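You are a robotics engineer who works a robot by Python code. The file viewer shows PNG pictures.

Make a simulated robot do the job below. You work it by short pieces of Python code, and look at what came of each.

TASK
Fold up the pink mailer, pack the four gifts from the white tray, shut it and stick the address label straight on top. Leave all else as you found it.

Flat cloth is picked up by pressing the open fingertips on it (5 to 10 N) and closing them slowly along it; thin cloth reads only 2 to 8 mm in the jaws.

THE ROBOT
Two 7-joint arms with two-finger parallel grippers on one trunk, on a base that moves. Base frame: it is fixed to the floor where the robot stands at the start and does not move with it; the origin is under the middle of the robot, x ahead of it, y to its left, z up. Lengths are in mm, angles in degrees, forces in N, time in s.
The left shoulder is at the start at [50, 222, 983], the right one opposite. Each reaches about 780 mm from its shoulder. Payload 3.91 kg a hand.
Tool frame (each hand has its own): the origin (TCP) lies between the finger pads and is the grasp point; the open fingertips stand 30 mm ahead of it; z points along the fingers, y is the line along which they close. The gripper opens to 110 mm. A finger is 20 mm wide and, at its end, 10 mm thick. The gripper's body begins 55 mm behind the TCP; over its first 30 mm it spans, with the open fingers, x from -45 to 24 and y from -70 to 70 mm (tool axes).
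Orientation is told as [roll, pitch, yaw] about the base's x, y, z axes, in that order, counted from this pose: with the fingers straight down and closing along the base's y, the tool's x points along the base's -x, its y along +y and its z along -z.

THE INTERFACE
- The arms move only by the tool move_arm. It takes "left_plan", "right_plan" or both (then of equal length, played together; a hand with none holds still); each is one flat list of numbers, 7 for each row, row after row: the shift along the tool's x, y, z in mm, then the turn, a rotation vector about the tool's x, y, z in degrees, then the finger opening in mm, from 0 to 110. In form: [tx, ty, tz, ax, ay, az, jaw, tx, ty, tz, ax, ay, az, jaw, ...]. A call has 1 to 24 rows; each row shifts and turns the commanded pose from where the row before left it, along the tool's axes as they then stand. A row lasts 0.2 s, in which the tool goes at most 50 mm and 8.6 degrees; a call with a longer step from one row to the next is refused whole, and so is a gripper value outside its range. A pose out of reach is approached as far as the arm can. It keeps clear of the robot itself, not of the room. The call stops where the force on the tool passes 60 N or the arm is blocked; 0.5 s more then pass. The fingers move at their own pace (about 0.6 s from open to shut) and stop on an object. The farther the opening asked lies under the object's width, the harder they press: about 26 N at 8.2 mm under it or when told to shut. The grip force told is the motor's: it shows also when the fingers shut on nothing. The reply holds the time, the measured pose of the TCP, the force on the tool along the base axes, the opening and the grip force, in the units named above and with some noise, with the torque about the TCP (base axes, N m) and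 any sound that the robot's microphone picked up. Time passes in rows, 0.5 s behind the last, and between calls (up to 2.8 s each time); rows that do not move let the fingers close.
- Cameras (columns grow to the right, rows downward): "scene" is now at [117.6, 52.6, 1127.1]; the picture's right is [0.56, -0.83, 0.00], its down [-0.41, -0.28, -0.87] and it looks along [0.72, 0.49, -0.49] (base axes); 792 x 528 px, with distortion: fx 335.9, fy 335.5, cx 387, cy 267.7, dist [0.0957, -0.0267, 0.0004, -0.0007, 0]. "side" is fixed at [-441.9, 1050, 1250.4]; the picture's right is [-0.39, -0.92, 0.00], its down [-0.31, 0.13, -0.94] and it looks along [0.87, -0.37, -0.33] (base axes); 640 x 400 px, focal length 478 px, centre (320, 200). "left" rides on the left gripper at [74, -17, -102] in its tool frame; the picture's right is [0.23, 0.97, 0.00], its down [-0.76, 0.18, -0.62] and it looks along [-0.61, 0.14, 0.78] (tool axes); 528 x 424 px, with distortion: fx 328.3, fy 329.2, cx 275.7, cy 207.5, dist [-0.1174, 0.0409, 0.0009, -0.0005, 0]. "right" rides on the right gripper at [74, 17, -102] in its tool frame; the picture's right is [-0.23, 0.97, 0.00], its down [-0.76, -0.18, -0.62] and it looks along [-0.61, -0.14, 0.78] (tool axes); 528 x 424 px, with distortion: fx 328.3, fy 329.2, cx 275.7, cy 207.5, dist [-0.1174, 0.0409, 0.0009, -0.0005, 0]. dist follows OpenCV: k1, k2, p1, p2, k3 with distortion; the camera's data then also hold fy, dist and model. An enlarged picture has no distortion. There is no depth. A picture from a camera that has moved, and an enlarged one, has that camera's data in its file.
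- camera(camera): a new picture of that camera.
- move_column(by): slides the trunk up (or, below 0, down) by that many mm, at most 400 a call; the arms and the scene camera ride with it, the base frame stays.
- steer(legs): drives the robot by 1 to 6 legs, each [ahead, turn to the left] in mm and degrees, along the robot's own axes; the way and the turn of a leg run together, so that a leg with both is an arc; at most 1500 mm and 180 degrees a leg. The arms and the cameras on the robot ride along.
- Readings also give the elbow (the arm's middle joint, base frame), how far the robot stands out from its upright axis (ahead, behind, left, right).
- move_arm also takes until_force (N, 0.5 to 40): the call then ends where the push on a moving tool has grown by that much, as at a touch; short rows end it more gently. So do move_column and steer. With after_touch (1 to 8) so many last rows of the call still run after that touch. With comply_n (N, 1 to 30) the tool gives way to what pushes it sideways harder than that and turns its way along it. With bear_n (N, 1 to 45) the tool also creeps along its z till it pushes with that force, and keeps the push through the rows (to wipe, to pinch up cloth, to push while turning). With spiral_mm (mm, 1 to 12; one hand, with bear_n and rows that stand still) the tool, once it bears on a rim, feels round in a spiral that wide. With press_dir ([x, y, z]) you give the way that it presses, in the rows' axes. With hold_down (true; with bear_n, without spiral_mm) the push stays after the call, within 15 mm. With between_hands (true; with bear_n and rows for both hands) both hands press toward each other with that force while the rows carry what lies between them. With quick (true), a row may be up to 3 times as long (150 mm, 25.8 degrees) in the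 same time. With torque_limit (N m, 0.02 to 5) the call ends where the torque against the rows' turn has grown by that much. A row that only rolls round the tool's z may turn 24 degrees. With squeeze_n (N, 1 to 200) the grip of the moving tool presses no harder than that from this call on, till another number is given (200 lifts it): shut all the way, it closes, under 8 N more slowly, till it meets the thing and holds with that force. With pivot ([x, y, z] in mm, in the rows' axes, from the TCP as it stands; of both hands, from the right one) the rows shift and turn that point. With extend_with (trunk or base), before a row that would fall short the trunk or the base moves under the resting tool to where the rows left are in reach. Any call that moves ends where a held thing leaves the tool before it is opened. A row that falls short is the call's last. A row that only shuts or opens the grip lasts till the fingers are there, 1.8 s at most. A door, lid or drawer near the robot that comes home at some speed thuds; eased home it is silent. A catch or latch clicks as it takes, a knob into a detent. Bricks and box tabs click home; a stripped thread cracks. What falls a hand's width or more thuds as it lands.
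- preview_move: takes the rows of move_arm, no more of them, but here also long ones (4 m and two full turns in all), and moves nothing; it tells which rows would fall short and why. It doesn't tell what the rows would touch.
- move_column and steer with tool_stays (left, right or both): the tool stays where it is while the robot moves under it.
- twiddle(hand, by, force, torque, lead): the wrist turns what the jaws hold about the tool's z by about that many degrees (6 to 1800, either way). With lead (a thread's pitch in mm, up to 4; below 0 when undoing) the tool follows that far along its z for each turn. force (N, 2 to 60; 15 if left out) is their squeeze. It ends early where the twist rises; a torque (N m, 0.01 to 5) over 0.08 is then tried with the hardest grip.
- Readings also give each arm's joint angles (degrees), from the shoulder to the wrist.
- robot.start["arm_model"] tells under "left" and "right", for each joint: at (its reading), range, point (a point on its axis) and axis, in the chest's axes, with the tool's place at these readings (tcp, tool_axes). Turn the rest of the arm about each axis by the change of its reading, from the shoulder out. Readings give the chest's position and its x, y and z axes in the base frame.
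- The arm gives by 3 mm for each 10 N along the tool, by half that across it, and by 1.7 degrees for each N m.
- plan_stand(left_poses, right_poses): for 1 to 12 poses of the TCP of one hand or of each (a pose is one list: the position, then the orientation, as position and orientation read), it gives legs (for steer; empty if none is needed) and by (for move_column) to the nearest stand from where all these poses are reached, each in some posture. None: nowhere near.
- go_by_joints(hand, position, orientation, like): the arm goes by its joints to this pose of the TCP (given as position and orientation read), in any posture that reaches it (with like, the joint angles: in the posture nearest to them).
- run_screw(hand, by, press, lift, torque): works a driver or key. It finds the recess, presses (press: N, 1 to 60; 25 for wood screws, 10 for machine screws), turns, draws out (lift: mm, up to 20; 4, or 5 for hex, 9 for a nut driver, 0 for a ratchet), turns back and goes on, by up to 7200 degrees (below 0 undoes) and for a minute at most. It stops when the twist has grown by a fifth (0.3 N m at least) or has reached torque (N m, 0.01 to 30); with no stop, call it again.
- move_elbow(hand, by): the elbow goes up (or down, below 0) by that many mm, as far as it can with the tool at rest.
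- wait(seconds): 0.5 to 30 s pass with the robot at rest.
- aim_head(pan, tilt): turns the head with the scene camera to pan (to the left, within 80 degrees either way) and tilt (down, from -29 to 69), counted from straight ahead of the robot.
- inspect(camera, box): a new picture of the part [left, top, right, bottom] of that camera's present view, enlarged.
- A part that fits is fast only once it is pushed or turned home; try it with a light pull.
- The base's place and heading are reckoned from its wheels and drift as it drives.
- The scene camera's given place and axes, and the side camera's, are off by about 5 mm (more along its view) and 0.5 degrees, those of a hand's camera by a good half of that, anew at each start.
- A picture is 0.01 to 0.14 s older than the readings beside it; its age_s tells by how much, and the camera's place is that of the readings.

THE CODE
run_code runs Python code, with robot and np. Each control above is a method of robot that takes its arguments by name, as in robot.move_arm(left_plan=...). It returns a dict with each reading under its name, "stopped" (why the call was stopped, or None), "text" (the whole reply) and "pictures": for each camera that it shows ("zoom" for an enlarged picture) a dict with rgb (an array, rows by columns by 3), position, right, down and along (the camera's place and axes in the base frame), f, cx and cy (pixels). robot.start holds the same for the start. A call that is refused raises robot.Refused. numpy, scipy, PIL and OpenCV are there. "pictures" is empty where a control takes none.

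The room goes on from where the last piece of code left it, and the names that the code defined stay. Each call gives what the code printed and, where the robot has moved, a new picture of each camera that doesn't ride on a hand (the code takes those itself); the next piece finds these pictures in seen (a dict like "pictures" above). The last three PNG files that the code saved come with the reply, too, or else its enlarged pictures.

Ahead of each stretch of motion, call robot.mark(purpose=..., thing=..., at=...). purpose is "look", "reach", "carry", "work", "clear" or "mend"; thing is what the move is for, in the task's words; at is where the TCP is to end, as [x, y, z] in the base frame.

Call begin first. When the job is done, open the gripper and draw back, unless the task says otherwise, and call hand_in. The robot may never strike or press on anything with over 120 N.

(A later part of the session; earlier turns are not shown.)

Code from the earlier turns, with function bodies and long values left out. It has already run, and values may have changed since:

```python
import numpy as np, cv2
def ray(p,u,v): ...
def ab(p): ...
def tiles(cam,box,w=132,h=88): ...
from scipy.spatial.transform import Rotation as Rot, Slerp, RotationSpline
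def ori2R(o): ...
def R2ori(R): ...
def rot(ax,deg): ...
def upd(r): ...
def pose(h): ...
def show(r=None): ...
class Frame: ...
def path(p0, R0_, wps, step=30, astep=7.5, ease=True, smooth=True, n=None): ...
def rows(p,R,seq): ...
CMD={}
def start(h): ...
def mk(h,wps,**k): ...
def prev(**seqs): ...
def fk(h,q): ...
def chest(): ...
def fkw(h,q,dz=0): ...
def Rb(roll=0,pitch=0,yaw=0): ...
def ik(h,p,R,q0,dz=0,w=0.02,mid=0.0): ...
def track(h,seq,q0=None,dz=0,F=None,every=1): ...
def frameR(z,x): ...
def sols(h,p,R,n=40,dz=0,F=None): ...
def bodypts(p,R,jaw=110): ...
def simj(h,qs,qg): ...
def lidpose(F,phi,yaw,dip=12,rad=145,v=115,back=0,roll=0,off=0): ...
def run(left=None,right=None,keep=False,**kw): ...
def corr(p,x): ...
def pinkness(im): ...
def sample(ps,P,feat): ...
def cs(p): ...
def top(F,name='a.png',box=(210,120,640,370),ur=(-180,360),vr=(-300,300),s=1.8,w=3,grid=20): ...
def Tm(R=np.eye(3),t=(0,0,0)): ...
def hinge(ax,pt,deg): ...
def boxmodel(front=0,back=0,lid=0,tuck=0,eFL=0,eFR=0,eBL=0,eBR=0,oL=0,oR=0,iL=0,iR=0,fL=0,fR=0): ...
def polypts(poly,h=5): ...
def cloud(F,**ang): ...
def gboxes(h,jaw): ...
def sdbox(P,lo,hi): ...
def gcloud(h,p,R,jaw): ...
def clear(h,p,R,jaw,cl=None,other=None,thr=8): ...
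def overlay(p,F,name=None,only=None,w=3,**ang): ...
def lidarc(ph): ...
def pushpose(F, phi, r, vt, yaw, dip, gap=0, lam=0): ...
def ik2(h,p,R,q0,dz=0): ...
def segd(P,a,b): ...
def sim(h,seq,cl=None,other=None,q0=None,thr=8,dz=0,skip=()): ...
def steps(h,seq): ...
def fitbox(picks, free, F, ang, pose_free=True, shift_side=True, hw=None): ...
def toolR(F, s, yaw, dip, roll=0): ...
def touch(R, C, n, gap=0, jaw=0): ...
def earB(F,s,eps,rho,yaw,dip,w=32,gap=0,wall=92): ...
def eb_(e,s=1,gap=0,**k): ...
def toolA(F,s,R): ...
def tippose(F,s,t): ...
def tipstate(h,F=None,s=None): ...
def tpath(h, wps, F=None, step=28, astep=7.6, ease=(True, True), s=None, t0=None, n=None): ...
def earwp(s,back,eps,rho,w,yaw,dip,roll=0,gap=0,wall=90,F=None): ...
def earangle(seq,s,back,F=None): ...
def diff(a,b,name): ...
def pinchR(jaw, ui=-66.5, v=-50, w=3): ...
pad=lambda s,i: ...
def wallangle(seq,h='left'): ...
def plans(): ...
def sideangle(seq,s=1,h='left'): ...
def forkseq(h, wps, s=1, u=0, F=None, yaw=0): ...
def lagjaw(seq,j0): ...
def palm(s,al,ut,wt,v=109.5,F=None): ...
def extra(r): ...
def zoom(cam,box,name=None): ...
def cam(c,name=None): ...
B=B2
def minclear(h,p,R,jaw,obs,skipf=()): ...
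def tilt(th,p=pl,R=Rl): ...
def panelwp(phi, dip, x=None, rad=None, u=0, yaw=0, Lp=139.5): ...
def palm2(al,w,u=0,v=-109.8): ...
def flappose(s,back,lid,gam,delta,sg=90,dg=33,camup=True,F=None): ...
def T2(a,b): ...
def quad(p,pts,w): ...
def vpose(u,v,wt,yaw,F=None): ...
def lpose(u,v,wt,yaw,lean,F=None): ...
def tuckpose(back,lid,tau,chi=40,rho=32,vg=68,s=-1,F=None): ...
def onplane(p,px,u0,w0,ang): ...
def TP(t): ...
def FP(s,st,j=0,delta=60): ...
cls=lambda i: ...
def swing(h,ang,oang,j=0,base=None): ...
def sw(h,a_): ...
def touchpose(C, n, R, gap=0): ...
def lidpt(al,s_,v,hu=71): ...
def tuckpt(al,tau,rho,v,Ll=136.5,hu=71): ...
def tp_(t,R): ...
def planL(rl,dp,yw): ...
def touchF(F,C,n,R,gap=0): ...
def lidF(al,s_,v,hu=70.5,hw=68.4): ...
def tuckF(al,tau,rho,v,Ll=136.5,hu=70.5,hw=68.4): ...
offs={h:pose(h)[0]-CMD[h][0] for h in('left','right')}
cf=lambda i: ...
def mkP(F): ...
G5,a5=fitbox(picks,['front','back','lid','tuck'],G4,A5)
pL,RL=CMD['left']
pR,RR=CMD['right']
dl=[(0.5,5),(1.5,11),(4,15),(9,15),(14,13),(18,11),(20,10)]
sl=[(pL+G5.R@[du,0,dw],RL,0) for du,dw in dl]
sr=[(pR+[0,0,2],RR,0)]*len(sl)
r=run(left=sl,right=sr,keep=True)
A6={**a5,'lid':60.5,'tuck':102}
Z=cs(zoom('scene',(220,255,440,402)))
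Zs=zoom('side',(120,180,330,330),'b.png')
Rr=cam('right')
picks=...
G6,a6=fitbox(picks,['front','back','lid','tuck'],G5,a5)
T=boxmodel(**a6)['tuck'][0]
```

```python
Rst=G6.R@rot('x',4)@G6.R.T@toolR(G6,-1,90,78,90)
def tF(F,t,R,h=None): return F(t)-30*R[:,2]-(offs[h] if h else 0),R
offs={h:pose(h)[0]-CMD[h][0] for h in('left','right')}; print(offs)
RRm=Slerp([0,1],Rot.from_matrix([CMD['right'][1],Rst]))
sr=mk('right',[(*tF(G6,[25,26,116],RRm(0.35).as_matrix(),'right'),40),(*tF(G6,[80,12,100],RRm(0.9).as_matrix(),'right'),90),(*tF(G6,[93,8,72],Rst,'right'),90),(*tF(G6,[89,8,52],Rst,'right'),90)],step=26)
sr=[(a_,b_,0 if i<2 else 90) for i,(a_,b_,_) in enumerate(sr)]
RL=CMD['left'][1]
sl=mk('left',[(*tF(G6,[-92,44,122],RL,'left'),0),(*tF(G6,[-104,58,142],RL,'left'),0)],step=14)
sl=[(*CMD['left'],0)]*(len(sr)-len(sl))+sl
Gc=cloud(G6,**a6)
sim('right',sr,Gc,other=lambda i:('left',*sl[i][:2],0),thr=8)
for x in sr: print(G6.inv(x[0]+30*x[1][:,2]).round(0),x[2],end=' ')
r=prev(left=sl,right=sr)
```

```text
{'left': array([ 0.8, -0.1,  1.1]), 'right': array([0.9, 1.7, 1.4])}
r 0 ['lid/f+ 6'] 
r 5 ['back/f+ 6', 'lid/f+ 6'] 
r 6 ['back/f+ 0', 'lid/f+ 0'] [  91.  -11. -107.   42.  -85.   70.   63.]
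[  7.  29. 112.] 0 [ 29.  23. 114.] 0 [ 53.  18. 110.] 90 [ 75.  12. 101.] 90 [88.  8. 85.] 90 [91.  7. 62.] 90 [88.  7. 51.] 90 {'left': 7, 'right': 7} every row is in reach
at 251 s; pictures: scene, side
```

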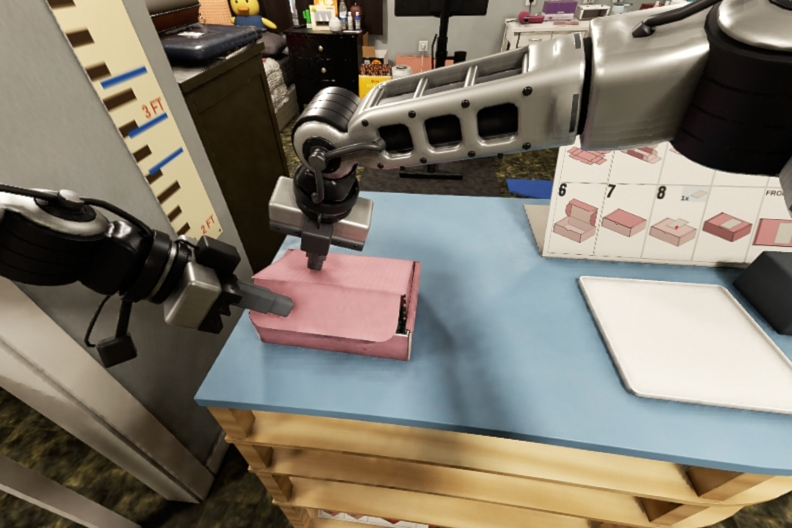

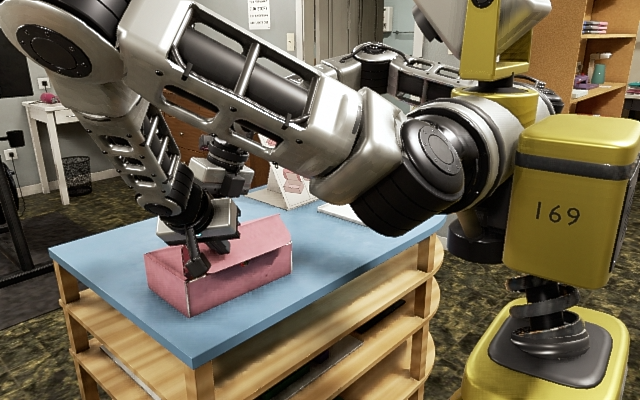

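```python
sr[4]=(sr[4][0]+G6.R@[3,0,0],*sr[4][1:]); sr[5]=(sr[5][0]+G6.R@[4,0,0],*sr[5][1:])
robot.mark(purpose='mend',thing='back wall of the pink mailer, as a stop',at=[float(x) for x in sr[-1][0]])
r=run(left=sl,right=sr,keep=True)
Z=cs(zoom('scene',(220,235,450,388))); overlay(Z,G6,'a.png',w=0,only=('lid','tuck','front','oR'),**a6)
Rr=cam('right','r.png'); Zs=zoom('side',(120,170,330,330),'b.png')
```

```text
stopped: None
  > left joints allow a turn about the tool's z of: [340.0, -100.0]
  > right joints allow a turn about the tool's z of: [110.0, -230.0]
left B [-95.5  68.2 163.1] oriB [-11.8 -43.7 -44. ] F [-0.2  0.8 -0.5] M [-0.02, 0.05, 0.02] jaw 0.0 20.4 q [-28.8, 134.6, 8.2, 127.8, 5.1, 15.9, 101.4]
right B [101.   -7.9  82.5] oriB [ -4.3  11.9 176.4] F [ 2.  -0.6  1.7] M [-0.1, -0.02, 0.1] jaw 90.5 0.1 q [93.0, -12.6, -112.2, 40.1, -79.0, 68.2, 61.7]
t 253.0 chest [-7.5, 590.5, 1115.2]
at 253 s; pictures: scene, side, a.png, r.png, b.png
```

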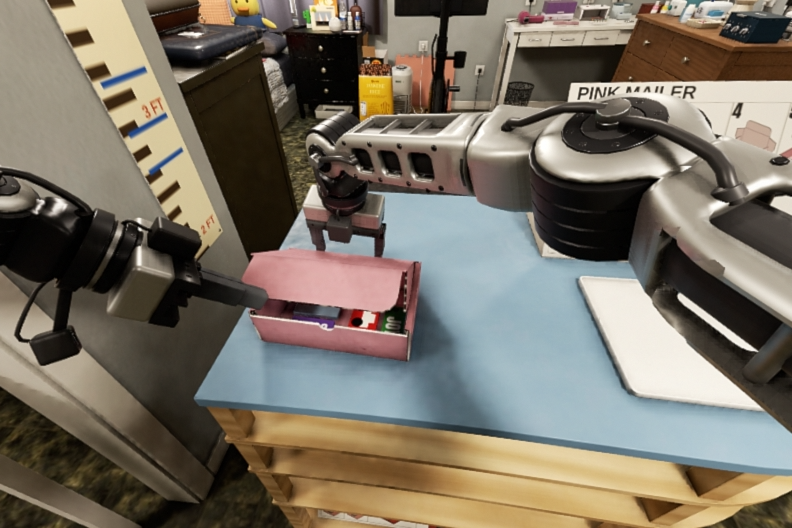

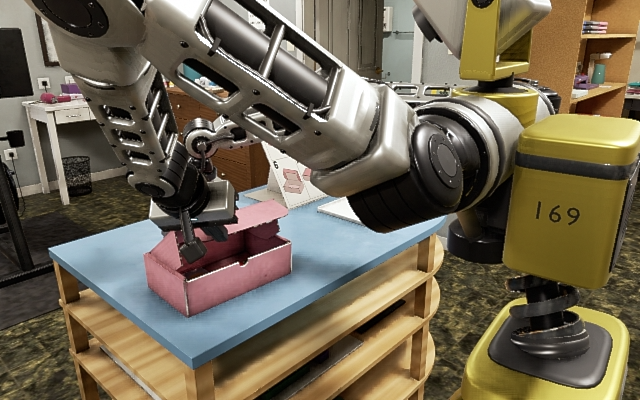

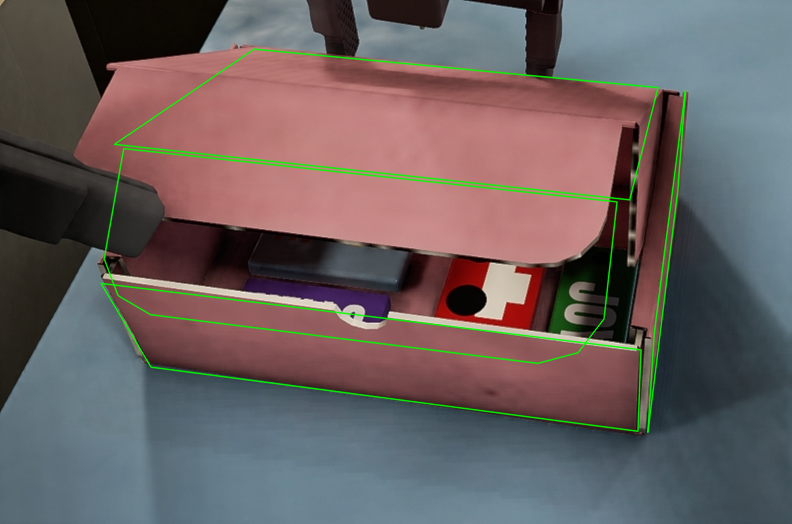

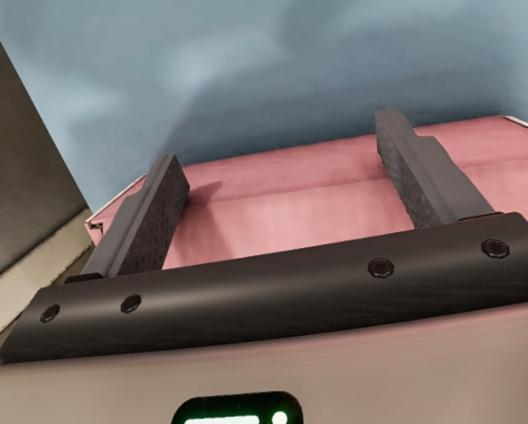

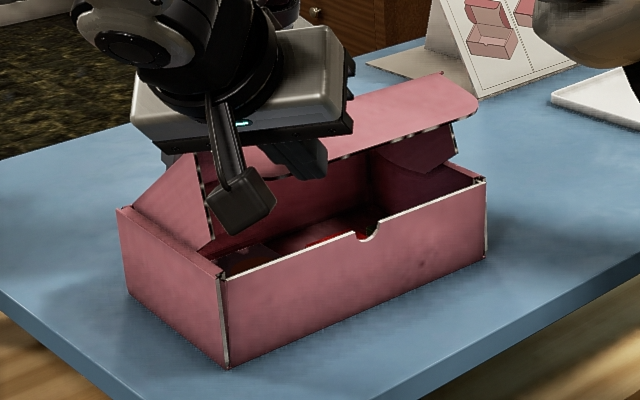

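```python
picks=[(Z,(636,125),'lid',(274,-101.5,0)),(Z,(107,65),'lid',(274,101.5,0)),(Z,(638,346),'front',(-138.3,-109.3,1.5)),(Z,(102,275),'front',(-138.3,109.3,1.5)),(Z,(645,432),'base',(-72,-112.5,0)),(Z,(142,362),'base',(-72,112.5,0)),(Z,(540,264),'tuck',(336,-74,0)),(Z,(688,93),'oR',(72,-180,0)),(Z,(233,45),'oL',(72,180,0)),
(Zs,(228,369),'base',(-72,112.5,0)),(Zs,(128,293),'base',(72,113,0)),(Zs,(116,209),'oL',(72,180,0)),(Zs,(484,181),'front',(-138.3,-109.3,1.5)),(Zs,(441,71),'lid',(274,-101.5,0)),(Zs,(485,257),'base',(-72,-112.5,0)),(Zs,(214,237),'fL',(246,159,0)),(Zs,(456,149),'fR',(246,-159,3))]
G7,a7=fitbox(picks,['front','back','lid','tuck'],G6,{**a6,'lid':52,'tuck':46})
print('G7 in B',B.inv(G7.o),G7.th-B.th)
overlay(Z,G7,'a.png',w=0,only=('lid','tuck','front','oR','fR'),**a7)
for h in('left','right'): print(h,'tip in G7',G7.inv(pose(h)[0]+30*pose(h)[1][:,2]))
T=boxmodel(**a7)['tuck'][0]; print('tuck hinge',T[:3,:3]@[274,0,1.5]+T[:3,3],'tip',T[:3,:3]@[336,0,1.5]+T[:3,3])
```

```text
dpose [ 0.3 -0.5 -0.4] side [ 3.4 -2.3 -0.4] {'front': 83.9, 'back': 92.8, 'lid': 50.2, 'tuck': 47.8}
res [2.4 0.8 1.  1.  1.2 2.4 3.  1.3 0.4 0.5 1.1 1.3 0.5 2.  0.6 1.5 3. ]
G7 in B [ 17.4 -12.2   1.5] -3.1916136553933825
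left tip in G7 [-105.8   56.1  140.4]
right tip in G7 [89.4 11.1 51.7]
tuck hinge [-42.    0.  149.5] tip [-102.9    0.   137.9]
at 253 s; pictures: a.png
```

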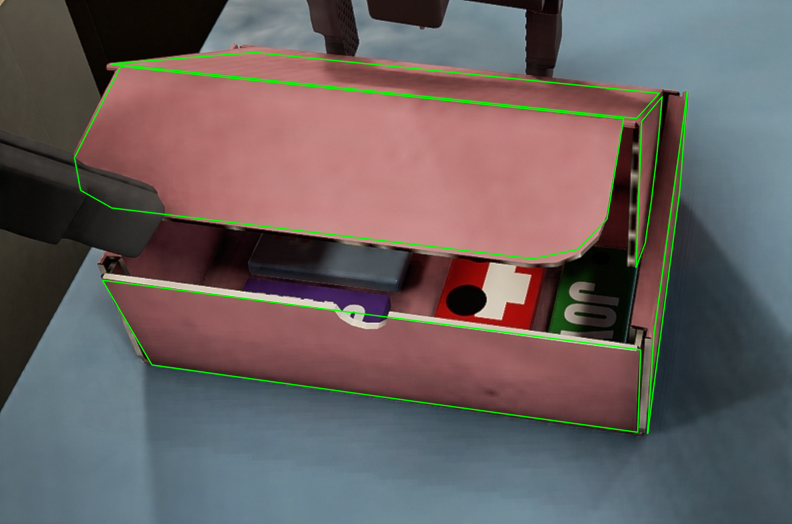

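```python
offs={h:pose(h)[0]-CMD[h][0] for h in('left','right')}
SA=[(37.5,50,50),(37.5,62,48),(37.5,75,44),(37,87,39),(36.5,97,34),(35,104,30)]
SB=[(31,106,30),(27,106,30),(23.5,105,29.5),(20.5,102,29)]
def PLs(F,S,k0=0,v=50): 
    out=[touchF(F,*tuckF(al,tau,rho,v,hu=68),toolR(B,1,28,44,78)) for al,tau,rho in S]; return [(p-offs['left'],R,0) for p,R in out]
sa=[(*tF(G7,[-107,52,150],toolR(B,1,28.5,44.5,78),'left'),0)]+PLs(G7,SA); sb_=PLs(G7,SB)
for x in sa+sb_: print(G7.inv(x[0]+30*x[1][:,2]).round(0),end=' ')
S_=[SA[0]]+SA+SB
cf=lambda i:cloud(G7,**{**a7,'back':92,'lid':88-S_[i][0],'tuck':S_[i][1]})
sim('left',sa+sb_,cf,other=('right',*pose('right'),90),thr=9,skip=('tuck/f',))
r=prev(left=sa+sb_); print(steps('left',sa))
if 'every row' in r['text']:
    robot.mark(purpose='work',thing='tuck flap of the mailer lid',at=[float(x) for x in sa[-1][0]])
    r=run(left=sa,keep=True)
    A8={**a7,'back':92,'lid':53,'tuck':104}
    Z=cs(zoom('scene',(220,235,450,388))); overlay(Z,G7,'a.png',w=0,only=('lid','tuck','front','oR'),**A8)
    Ll=cam('left','l.png'); Zs=zoom('side',(120,170,330,330),'b.png')
```

```text
[-107.   54.  151.] [-91.  43. 151.] [-87.  42. 141.] [-79.  43. 133.] [-73.  45. 125.] [-69.  48. 120.] [-67.  50. 116.] [-70.  50. 106.] [-72.  50.  97.] [-75.  50.  90.] [-77.  50.  84.] l 10 ['front/f+ 5'] [-51. 129.  23. 120. -15.  13. 113.]
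{'left': 11} every row is in reach
(np.float64(19.414311705543412), np.float64(0.7072071832214376))
stopped: None
  > left joints allow a turn about the tool's z of: [330.0, -110.0]
left B [-59.3  58.  140.8] oriB [-12.1 -44.8 -45.2] F [-4.2 -1.   3. ] M [-0.07, -0.02, -0.13] jaw 0.0 20.5 q [-42.1, 135.4, 17.6, 119.4, 6.2, 15.9, 98.5]
right B [100.4  -7.9  82.2] oriB [ -4.6  12.  176. ] F [3.5 0.6 1.7] M [0.06, -0.03, -0.14] jaw 90.6 0.8 q [93.0, -12.4, -112.2, 40.5, -79.0, 67.9, 62.3]
t 254.9 chest [-7.8, 590.2, 1115.1]
at 255 s; pictures: scene, side, a.png, l.png, b.png
```

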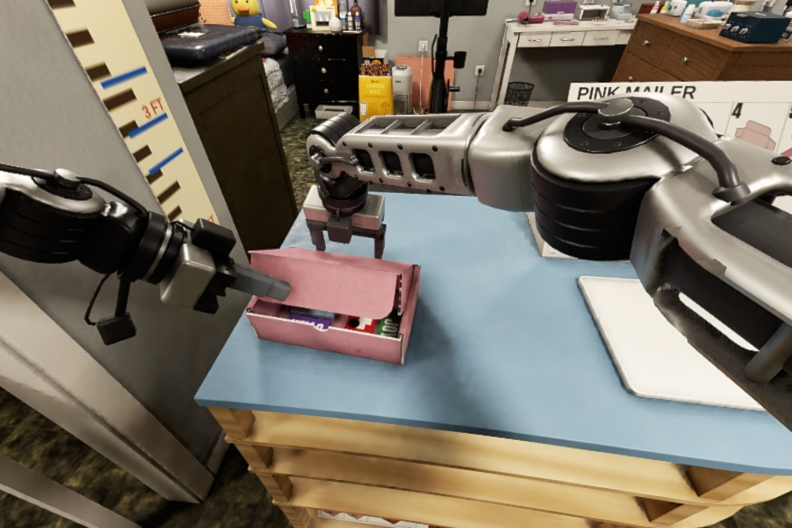

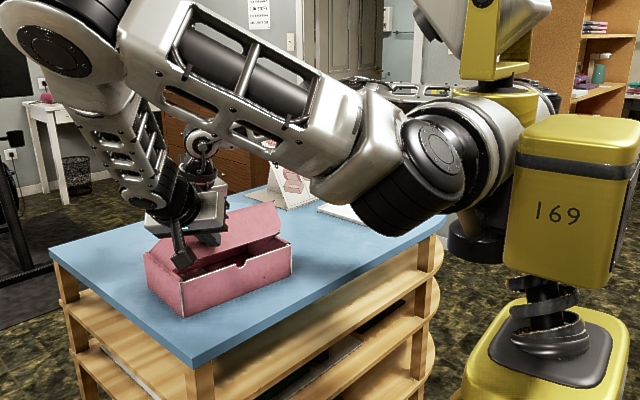

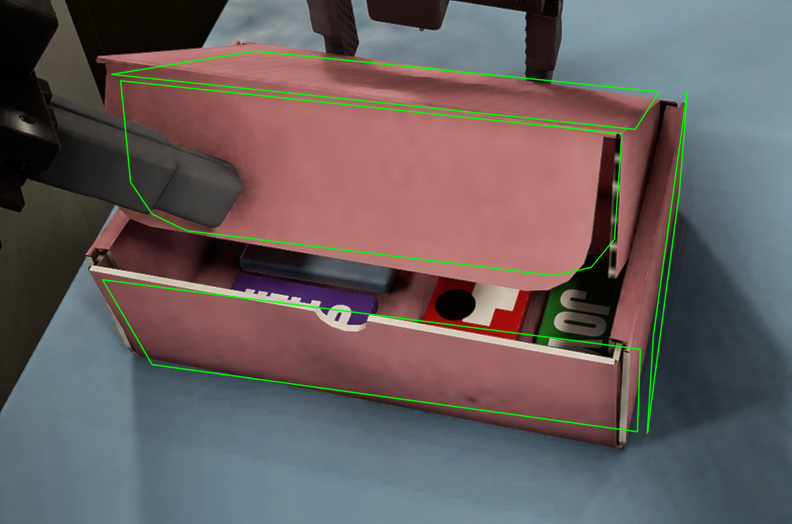

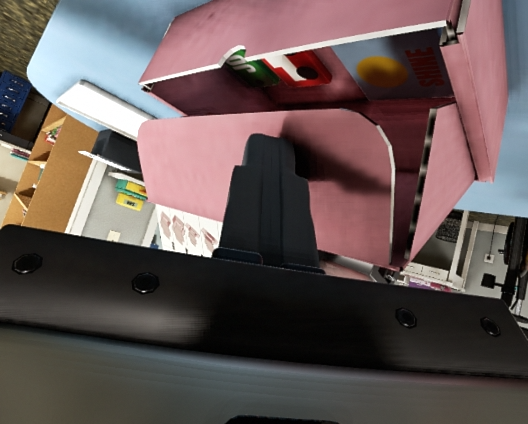

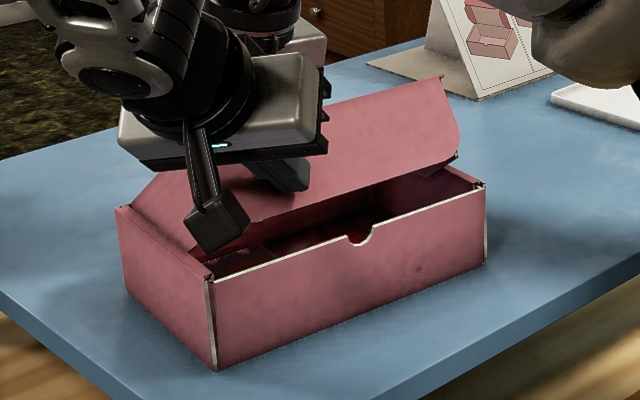

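```python
picks=[(Z,(619,136),'lid',(274,-101.5,0)),(Z,(97,58),'lid',(274,101.5,0)),(Z,(615,360),'front',(-138.3,-109.3,1.5)),(Z,(90,267),'front',(-138.3,109.3,1.5)),(Z,(622,446),'base',(-72,-112.5,0)),(Z,(132,354),'base',(-72,112.5,0)),(Z,(528,290),'tuck',(336,-74,0)),(Z,(683,105),'oR',(72,-180,0)),(Z,(236,41),'oL',(72,180,0)),
(Zs,(217,372),'base',(-72,112.5,0)),(Zs,(126,292),'base',(72,113,0)),(Zs,(114,209),'oL',(72,180,0)),(Zs,(484,187),'front',(-138.3,-109.3,1.5)),(Zs,(441,74),'lid',(274,-101.5,0)),(Zs,(485,262),'base',(-72,-112.5,0)),(Zs,(437,166),'tuck',(336,-74,0))]
G8,a8=fitbox(picks,['front','back','lid','tuck'],G7,A8)
print('G8 in B',B.inv(G8.o),G8.th-B.th)
overlay(Z,G8,'a.png',w=0,only=('lid','tuck','front','oR','fR'),**a8); overlay(Ll,G8,'l.png',w=0,only=('lid','tuck','front','fL'),**a8)
for h in('left','right'): print(h,'tip in G8',G8.inv(pose(h)[0]+30*pose(h)[1][:,2]))
T=boxmodel(**a8)['tuck'][0]; print('tuck hinge',T[:3,:3]@[274,0,1.5]+T[:3,3],'tip',T[:3,:3]@[336,0,1.5]+T[:3,3])
Tl=boxmodel(**a8)['lid'][0]; print('lid hinge',Tl[:3,:3]@[137.5,0,1.5]+Tl[:3,3])
```

```text
dpose [-2.6  4.1 -2.9] side [ 2.2 -2.6 -0. ] {'front': 84.0, 'back': 90.9, 'lid': 52.8, 'tuck': 99.3}
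res [1.5 0.  0.5 0.5 1.2 1.4 0.6 1.6 1.  1.3 1.2 2.2 0.4 0.9 1.8 1.4]
G8 in B [15.1 -7.9  1.5] -6.122533167814108
left tip in G8 [-68.9  39.7 118.5]
right tip in G8 [91.  11.8 51.5]
tuck hinge [-40.1   0.  147. ] tip [-68.2   0.   91.7]
lid hinge [69.4  0.  68.5]
at 255 s; pictures: a.png, l.png
```

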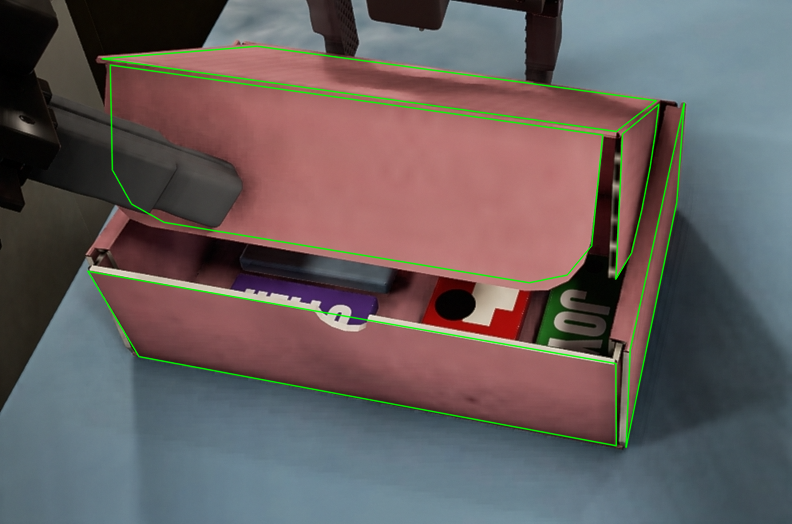

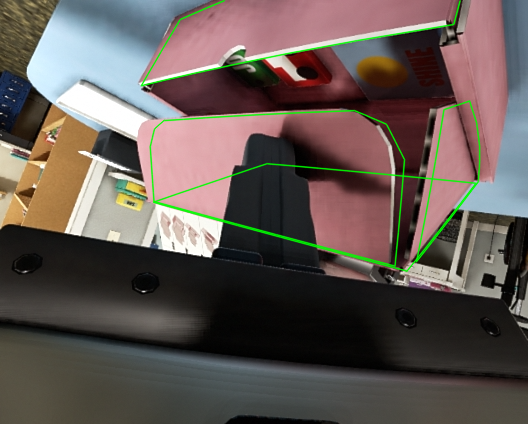

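```python
Zb=cs(zoom('scene',(300,200,400,266),'b.png'))
pR,RR=pose('right')
def ontool(p,px,axis,val):
    o,d=ray(p,*px); o=RR.T@(o-pR); d=RR.T@d; t=(val-o[axis])/d[axis]; return (o+t*d).round(1)
print([ontool(Z,px,0,-45) for px in[(372,16),(437,29),(447,0)]])
```

```text
[array([-45. , -14.5, -62.5]), array([-45. ,  13.5, -60.6]), array([-45. ,  18.9, -80.6])]
at 255 s; pictures: b.png
```

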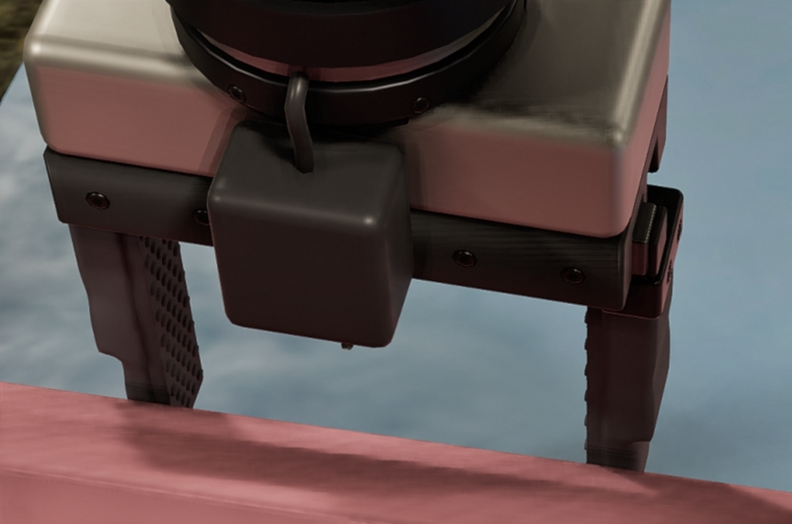

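```python
show()
pL,RL=CMD['left']; pR,RR=CMD['right']
offs={h:pose(h)[0]-CMD[h][0] for h in('left','right')}; print(offs)
# left: carry the contact corner round the lid's hinge
pm,Rm=pose('left'); tipc=G8.inv(pm+30*Rm[:,2]); Cc=tipc+np.array([11.5,0,1.5]); H0=np.array([69.4,Cc[1],68.5])
def dragL(ang,dr=0,dv=0):
    rel=Cc-H0; r_=np.hypot(rel[0],rel[2])-dr; th=np.arctan2(rel[2],-rel[0])-np.radians(ang)
    C2=H0+[-r_*np.cos(th),dv,r_*np.sin(th)]; return pL+G8.R@(C2-Cc),RL,0
def stopR(dl,dd):
    piv=np.array([-10,0,13.]); c=pR+RR@piv
    R2=max((RR@rot('y',sg*dl) for sg in(1,-1)),key=lambda M:(G8.R.T@M[:,2])[0])
    return c-R2@piv+dd*R2[:,2],R2,90
sl=[dragL(*x) for x in[(2,0.7,-0.5),(5.5,1.5,-1),(9,1.8,-1.5),(11.8,1.5,-2),(13.2,1,-2)]]
sr=[stopR(*x) for x in[(2,3),(5.5,10),(9,18),(12.5,26),(14,30)]]
als=[36.3-x for x in(2,5.5,9,11.8,13.2)]
for a_,b_,al in zip(sl,sr,als):
    pe=G8.inv(b_[0]+offs['right']+b_[1]@[-45,0,-61]); print(G8.inv(a_[0]+offs['left']+30*a_[1][:,2]).round(1),G8.inv(b_[0]+offs['right']+30*b_[1][:,2]).round(1),'block',pe.round(1),'gap',round(pe[2]-(70.1+(69.4-pe[0])*np.tan(np.radians(al))),1))
cf=lambda i:cloud(G8,**{**a8,'lid':180-a8['back']-als[i],'tuck':101})
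sim('left',sl,cf,other=lambda i:('right',*sr[i][:2],90),thr=9,skip=('tuck/f',)); sim('right',sr,None,thr=8)
r=prev(left=sl,right=sr)
```

```text
left B [-59.3  58.  140.8] oriB [-12.1 -44.8 -45.2] F [-4.2 -1.   3. ] M [-0.07, -0.02, -0.13] jaw 0.0 20.5 q [-42.1, 135.4, 17.6, 119.4, 6.2, 15.9, 98.5]
right B [100.4  -7.9  82.2] oriB [ -4.6  12.  176. ] F [3.5 0.6 1.7] M [0.06, -0.03, -0.14] jaw 90.6 0.8 q [93.0, -12.4, -112.2, 40.5, -79.0, 67.9, 62.3]
t 254.9 chest [-7.8, 590.2, 1115.1]
{'left': array([-1.3, -2.9,  2.2]), 'right': array([0.5, 3.5, 0.8])}
[-69.9  39.2 113.8] [92.2 11.8 49. ] block [ 27.    2.5 126.2] gap 27.2
[-71.8  38.7 105.6] [95.3 12.4 43.3] block [ 25.4   3.1 116.3] gap 20.0
[-73.6  38.2  97.6] [99.5 13.  36.9] block [ 25.3   3.9 105.6] gap 12.7
[-75.2  37.7  91.2] [104.5  13.7  31. ] block [26.2  4.7 95. ] gap 5.3
[-76.3  37.7  88. ] [107.2  14.1  28.2] block [27.2  5.1 90.1] gap 2.0
l 4 ['front/f+ 8'] [-50. 132.  21. 119.  -3.  12. 103.]
r 4 [] [  90.   -9. -113.   52. -101.   61.   80.]
{'left': 5, 'right': 5} every row is in reach
at 255 s; pictures: scene, side
```

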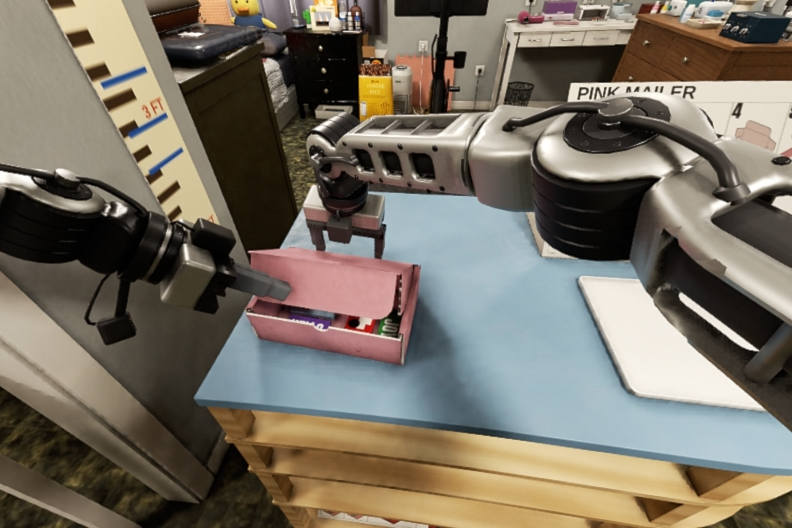

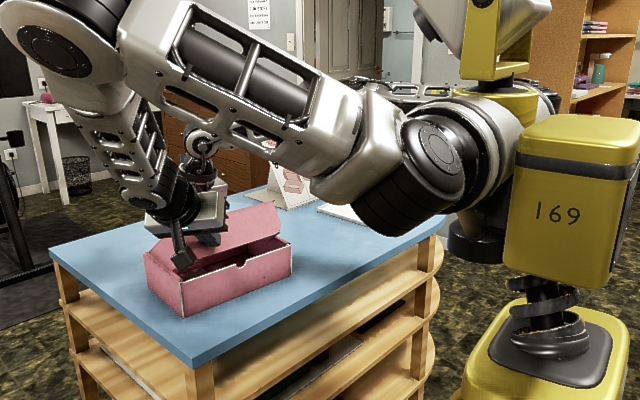

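```python
robot.mark(purpose='work',thing='lid and tuck flap of the pink mailer',at=[float(x) for x in sl[-1][0]])
r=run(left=sl,right=sr,keep=True)
A9={**a8,'lid':180-a8['back']-23,'tuck':101}
Z=cs(zoom('scene',(220,235,450,388))); overlay(Z,G8,'a.png',w=0,only=('lid','tuck','front','oR'),**A9)
Ll=cam('left','l.png'); Zs=zoom('side',(120,170,330,330),'b.png')
```

```text
stopped: None
  > left joints allow a turn about the tool's z of: [320.0, -120.0]
  > right joints allow a turn about the tool's z of: [90.0, -250.0]
left B [-64.1  58.  110.7] oriB [-11.7 -45.  -45.2] F [-2.7  1.5  6.3] M [-0.06, -0.18, -0.01] jaw 0.0 20.9 q [-48.1, 133.1, 19.6, 119.7, 5.3, 11.9, 95.1]
right B [110.7  -9.5  61.4] oriB [ -5.3  26.1 174.1] F [ 3.9 -1.5  5.4] M [0.23, 0.2, -0.15] jaw 90.5 0.0 q [94.8, -11.3, -121.0, 52.2, -92.2, 56.5, 80.9]
t 256.3 chest [-8.0, 589.9, 1115.3]
at 256 s; pictures: scene, side, a.png, l.png, b.png
```

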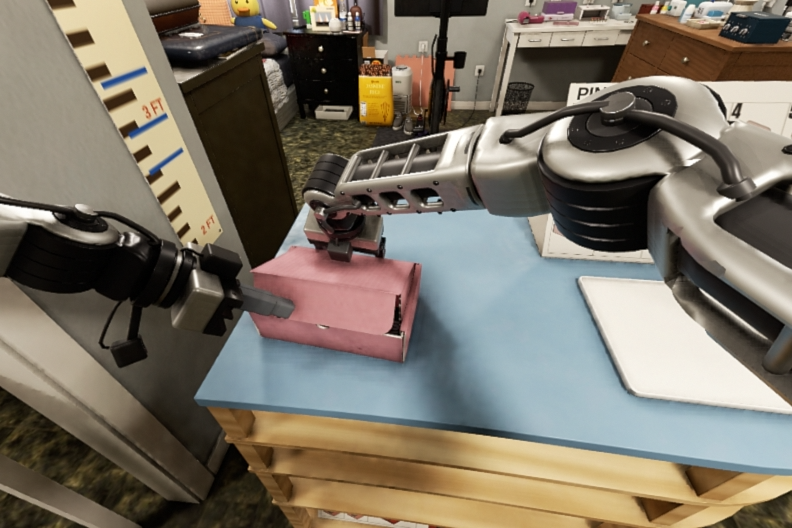

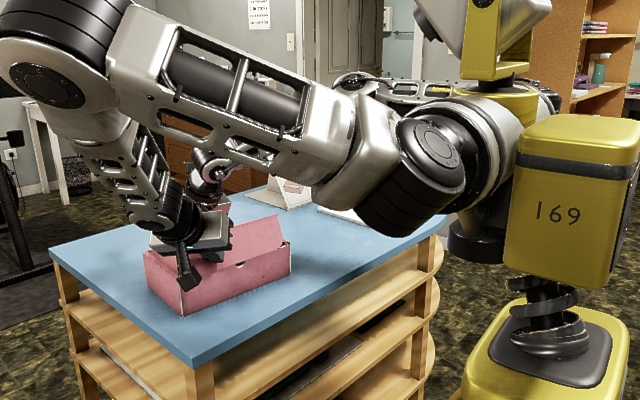

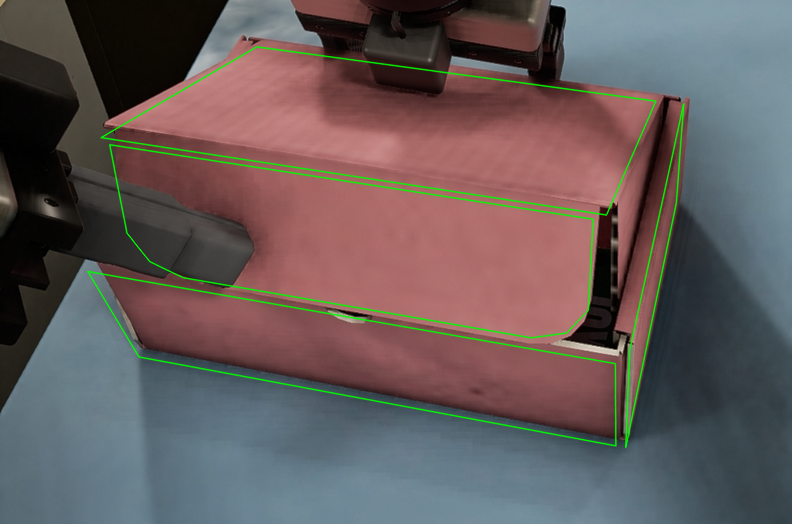

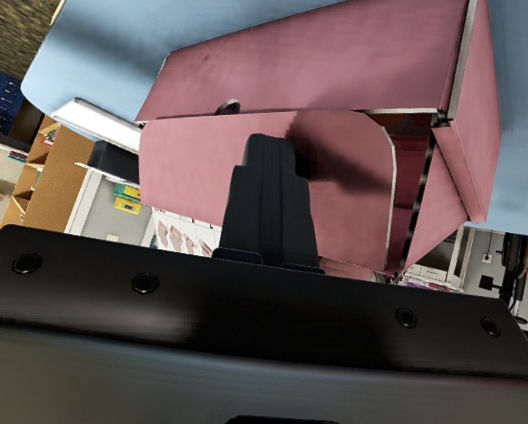

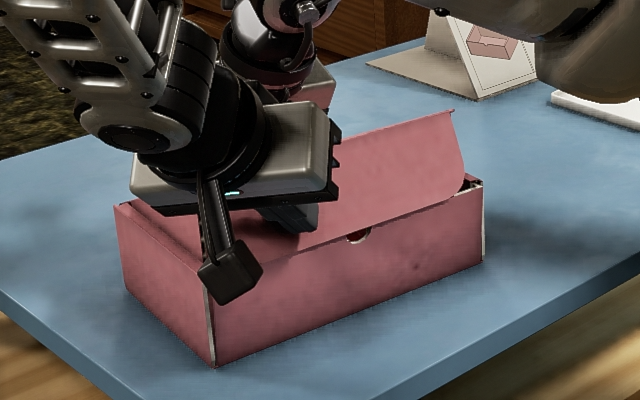

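```python
Lz=zoom('left',(320,85,440,181),'l.png')
Z2=cs(zoom('scene',(365,310,415,343),'a.png'))
Zs2=zoom('side',(258,222,298,252),'b.png')
picks=[(Z,(617,206),'lid',(274,-101.5,0)),(Z,(104,124),'lid',(274,101.5,0)),(Z,(621,353),'front',(-138.3,-109.3,1.5)),(Z,(627,440),'base',(-72,-112.5,0)),(Z,(139,348),'base',(-72,112.5,0)),(Z,(545,344),'tuck',(336,-74,0)),(Z,(688,101),'oR',(72,-180,0)),(Z,(241,38),'oL',(72,180,0)),
(Zs,(215,367),'base',(-72,112.5,0)),(Zs,(125,289),'base',(72,113,0)),(Zs,(113,206),'oL',(72,180,0)),(Zs,(481,185),'front',(-138.3,-109.3,1.5)),(Zs,(453,109),'lid',(274,-101.5,0)),(Zs,(483,259),'base',(-72,-112.5,0))]
G9,a9=fitbox(picks,['front','back','lid','tuck'],G8,A9)
print('G9 in B',B.inv(G9.o),G9.th-B.th)
for h in('left','right'): print(h,'tip in G9',G9.inv(pose(h)[0]+30*pose(h)[1][:,2]))
M=boxmodel(**a9); T=M['tuck'][0]; print('tuck hinge',T[:3,:3]@[274,0,1.5]+T[:3,3],'tip',T[:3,:3]@[336,0,1.5]+T[:3,3]); T=M['front'][0]; print('front top',T[:3,:3]@[-138.3,0,1.5]+T[:3,3])
pr_,Rr_=pose('right'); print('block',G9.inv(pr_+Rr_@[-45,0,-61]))
```

```text
dpose [ 3.7 -2.2  0.1] side [ 2.6 -1.5  0.1] {'front': 83.7, 'back': 91.1, 'lid': 65.0, 'tuck': 96.4}
res [0.6 1.6 0.9 1.4 2.  4.2 1.8 0.3 1.5 1.1 1.8 0.6 0.1 2. ]
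G9 in B [ 18.5 -10.5   1.5] -6.041918005964757
left tip in G9 [-77.1  41.5  88.4]
right tip in G9 [104.7  13.4  33.1]
tuck hinge [-54.6   0.  121.9] tip [-73.3   0.   62.7]
front top [-77.9   0.   68.9]
block [24.4  4.8 94.6]
at 256 s; pictures: l.png, a.png, b.png
```

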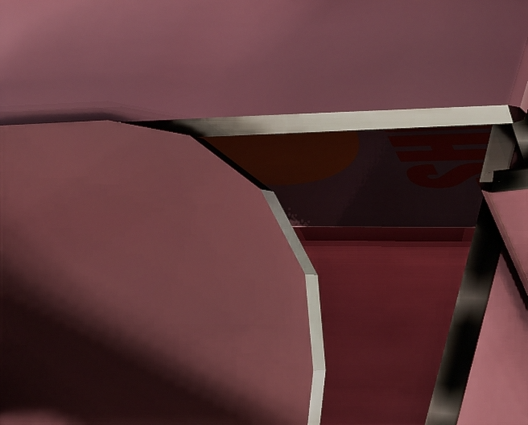

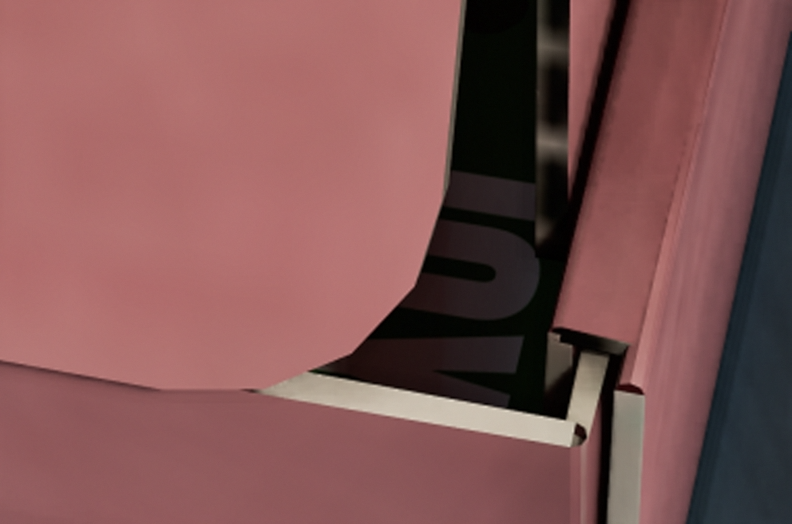

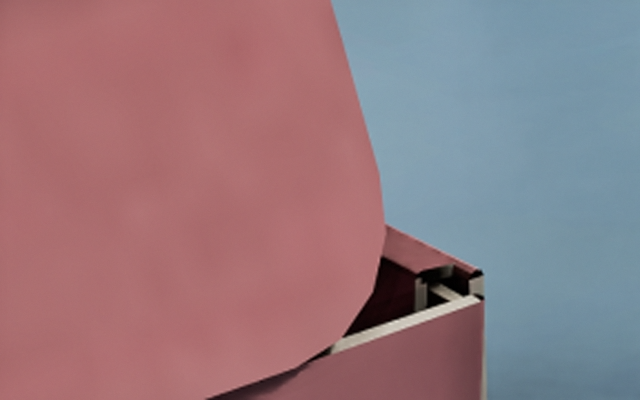

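```python
pL,RL=CMD['left']; pR,RR=CMD['right']
sl=[(pL+G9.R@[du,0,dw],RL,0) for du,dw in[(0,6),(1.5,12),(5,13),(9,12),(10.5,11.5)]]
sr=[(pR-d*RR[:,2]+G9.R@[du,0,0],RR,90) for d,du in[(3,-0.5),(6,-1.5),(6,-2),(6,-2),(6,-2)]]
robot.mark(purpose='mend',thing='tuck flap of the mailer lid',at=[float(x) for x in sl[-1][0]])
r=run(left=sl,right=sr,keep=True)
A10={**a9,'lid':180-a9['back']-28.5,'tuck':104}
Z=cs(zoom('scene',(220,235,450,388))); overlay(Z,G9,'a.png',w=0,only=('lid','tuck','front','oR'),**A10)
Lz=zoom('left',(300,50,480,195),'l.png'); Zs=zoom('side',(120,170,330,330),'b.png')
```

```text
stopped: None
  > left joints allow a turn about the tool's z of: [320.0, -110.0]
  > right joints allow a turn about the tool's z of: [90.0, -250.0]
left B [-57.4  56.7 119. ] oriB [-12.6 -44.6 -44.9] F [-5.7  0.5  0. ] M [-0.03, 0.08, -0.1] jaw 0.0 21.3 q [-47.1, 135.1, 19.6, 118.0, 6.4, 14.3, 96.4]
right B [107.8  -7.9  63.2] oriB [ -4.7  25.8 174.7] F [ 5.5 -1.3  4.9] M [-0.08, 0.32, -0.1] jaw 89.9 0.0 q [95.3, -11.3, -120.8, 52.8, -91.8, 57.4, 80.6]
t 257.6 chest [-7.7, 590.3, 1115.1]
at 258 s; pictures: scene, side, a.png, l.png, b.png
```

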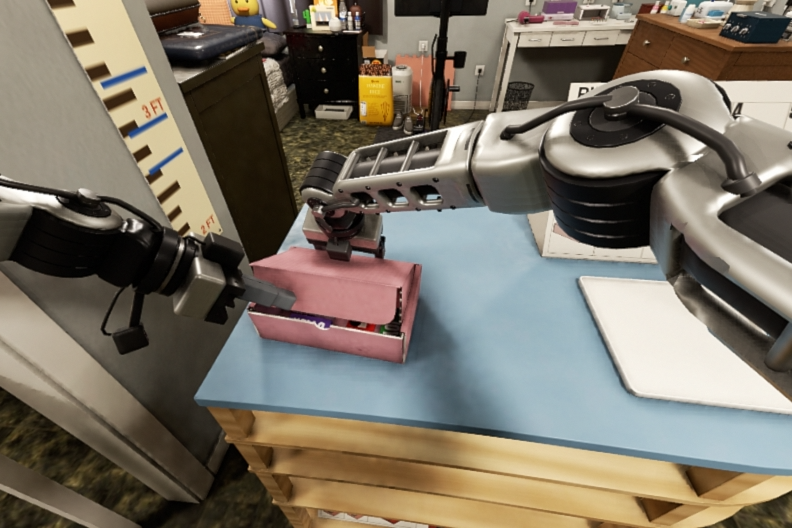

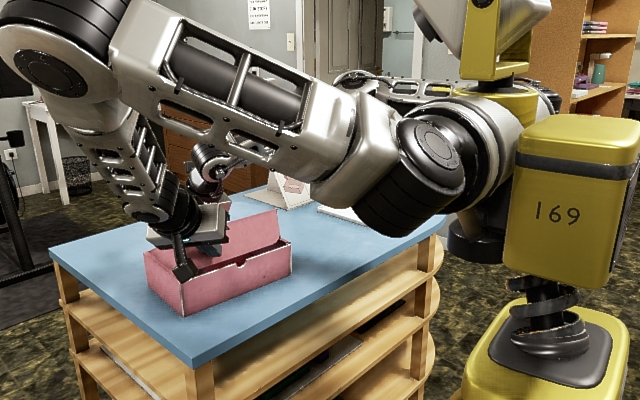

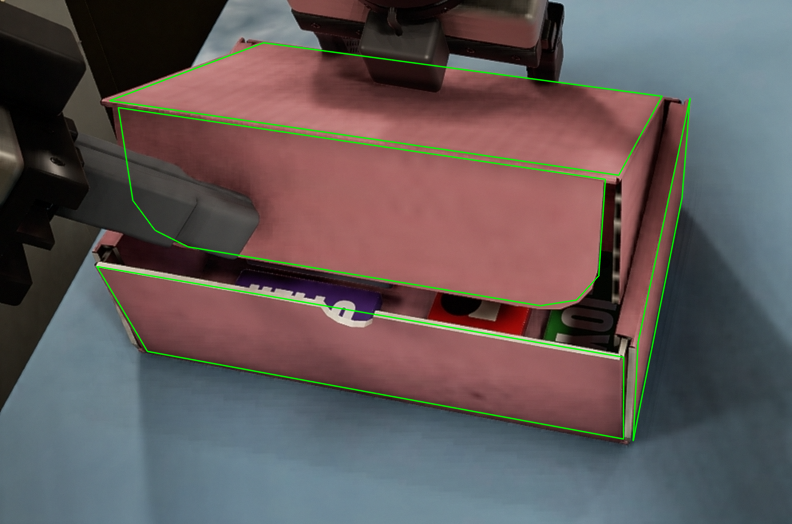

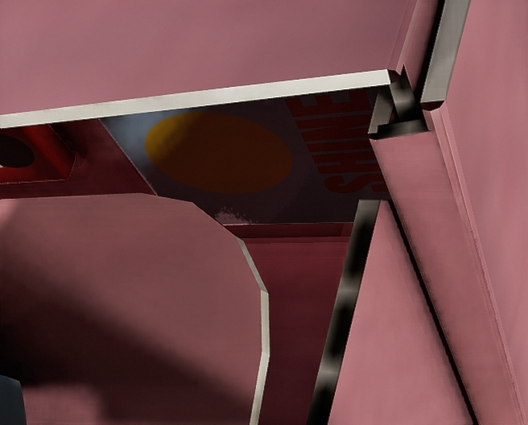

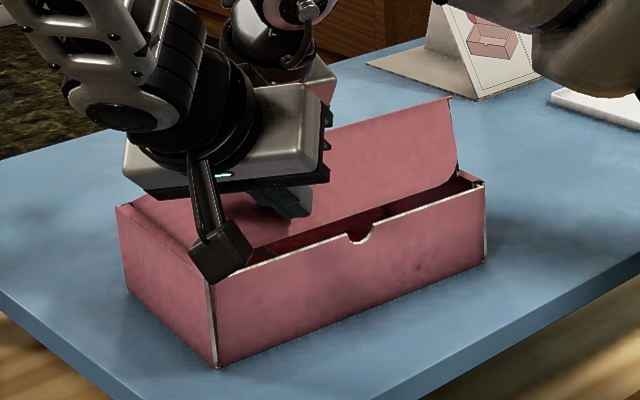

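```python
pL,RL=CMD['left']; pR,RR=CMD['right']
sl=[(pL+G9.R@[du,0,dw],RL,0) for du,dw in[(-0.3,-4),(-1.2,-9),(-2.5,-13.5),(-3,-15.5)]]
sr=[(pR+d*RR[:,2]+G9.R@[du,0,0],RR,90) for d,du in[(3,-0.3),(6.5,-0.7),(9.5,-1),(10.5,-1)]]
robot.mark(purpose='work',thing='lid and tuck flap of the pink mailer',at=[float(x) for x in sl[-1][0]])
r=run(left=sl,right=sr,keep=True)
A11={**a9,'lid':180-a9['back']-22,'tuck':103}
Z=cs(zoom('scene',(220,235,450,388))); overlay(Z,G9,'a.png',w=0,only=('lid','tuck','front','oR'),**A11)
Lz=zoom('left',(300,50,480,195),'l.png'); Zs=zoom('side',(120,170,330,330),'b.png')
for h in('left','right'): print(h,'tip in G9',G9.inv(pose(h)[0]+30*pose(h)[1][:,2]))
pr_,Rr_=pose('right'); print('block',G9.inv(pr_+Rr_@[-45,0,-61]))
```

```text
stopped: None
  > left joints allow a turn about the tool's z of: [320.0, -120.0]
  > right joints allow a turn about the tool's z of: [90.0, -250.0]
left B [-59.   55.9 105.2] oriB [-12.3 -44.8 -45. ] F [-4.3  0.3  2.1] M [-0.03, -0.01, -0.06] jaw 0.0 19.7 q [-51.5, 133.7, 21.4, 117.5, 5.8, 12.3, 94.2]
right B [111.2  -7.7  57.3] oriB [ -5.2  26.  174.2] F [ 5.1 -1.2  9. ] M [0.12, 0.32, -0.19] jaw 90.1 0.1 q [92.4, -11.0, -118.1, 51.3, -95.8, 57.9, 80.5]
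t 258.9 chest [-7.5, 590.9, 1118.0]
left tip in G9 [-72.   39.8  82.9]
right tip in G9 [104.9  15.3  28.9]
block [24.8  6.7 90.7]
at 259 s; pictures: scene, side, a.png, l.png, b.png
```

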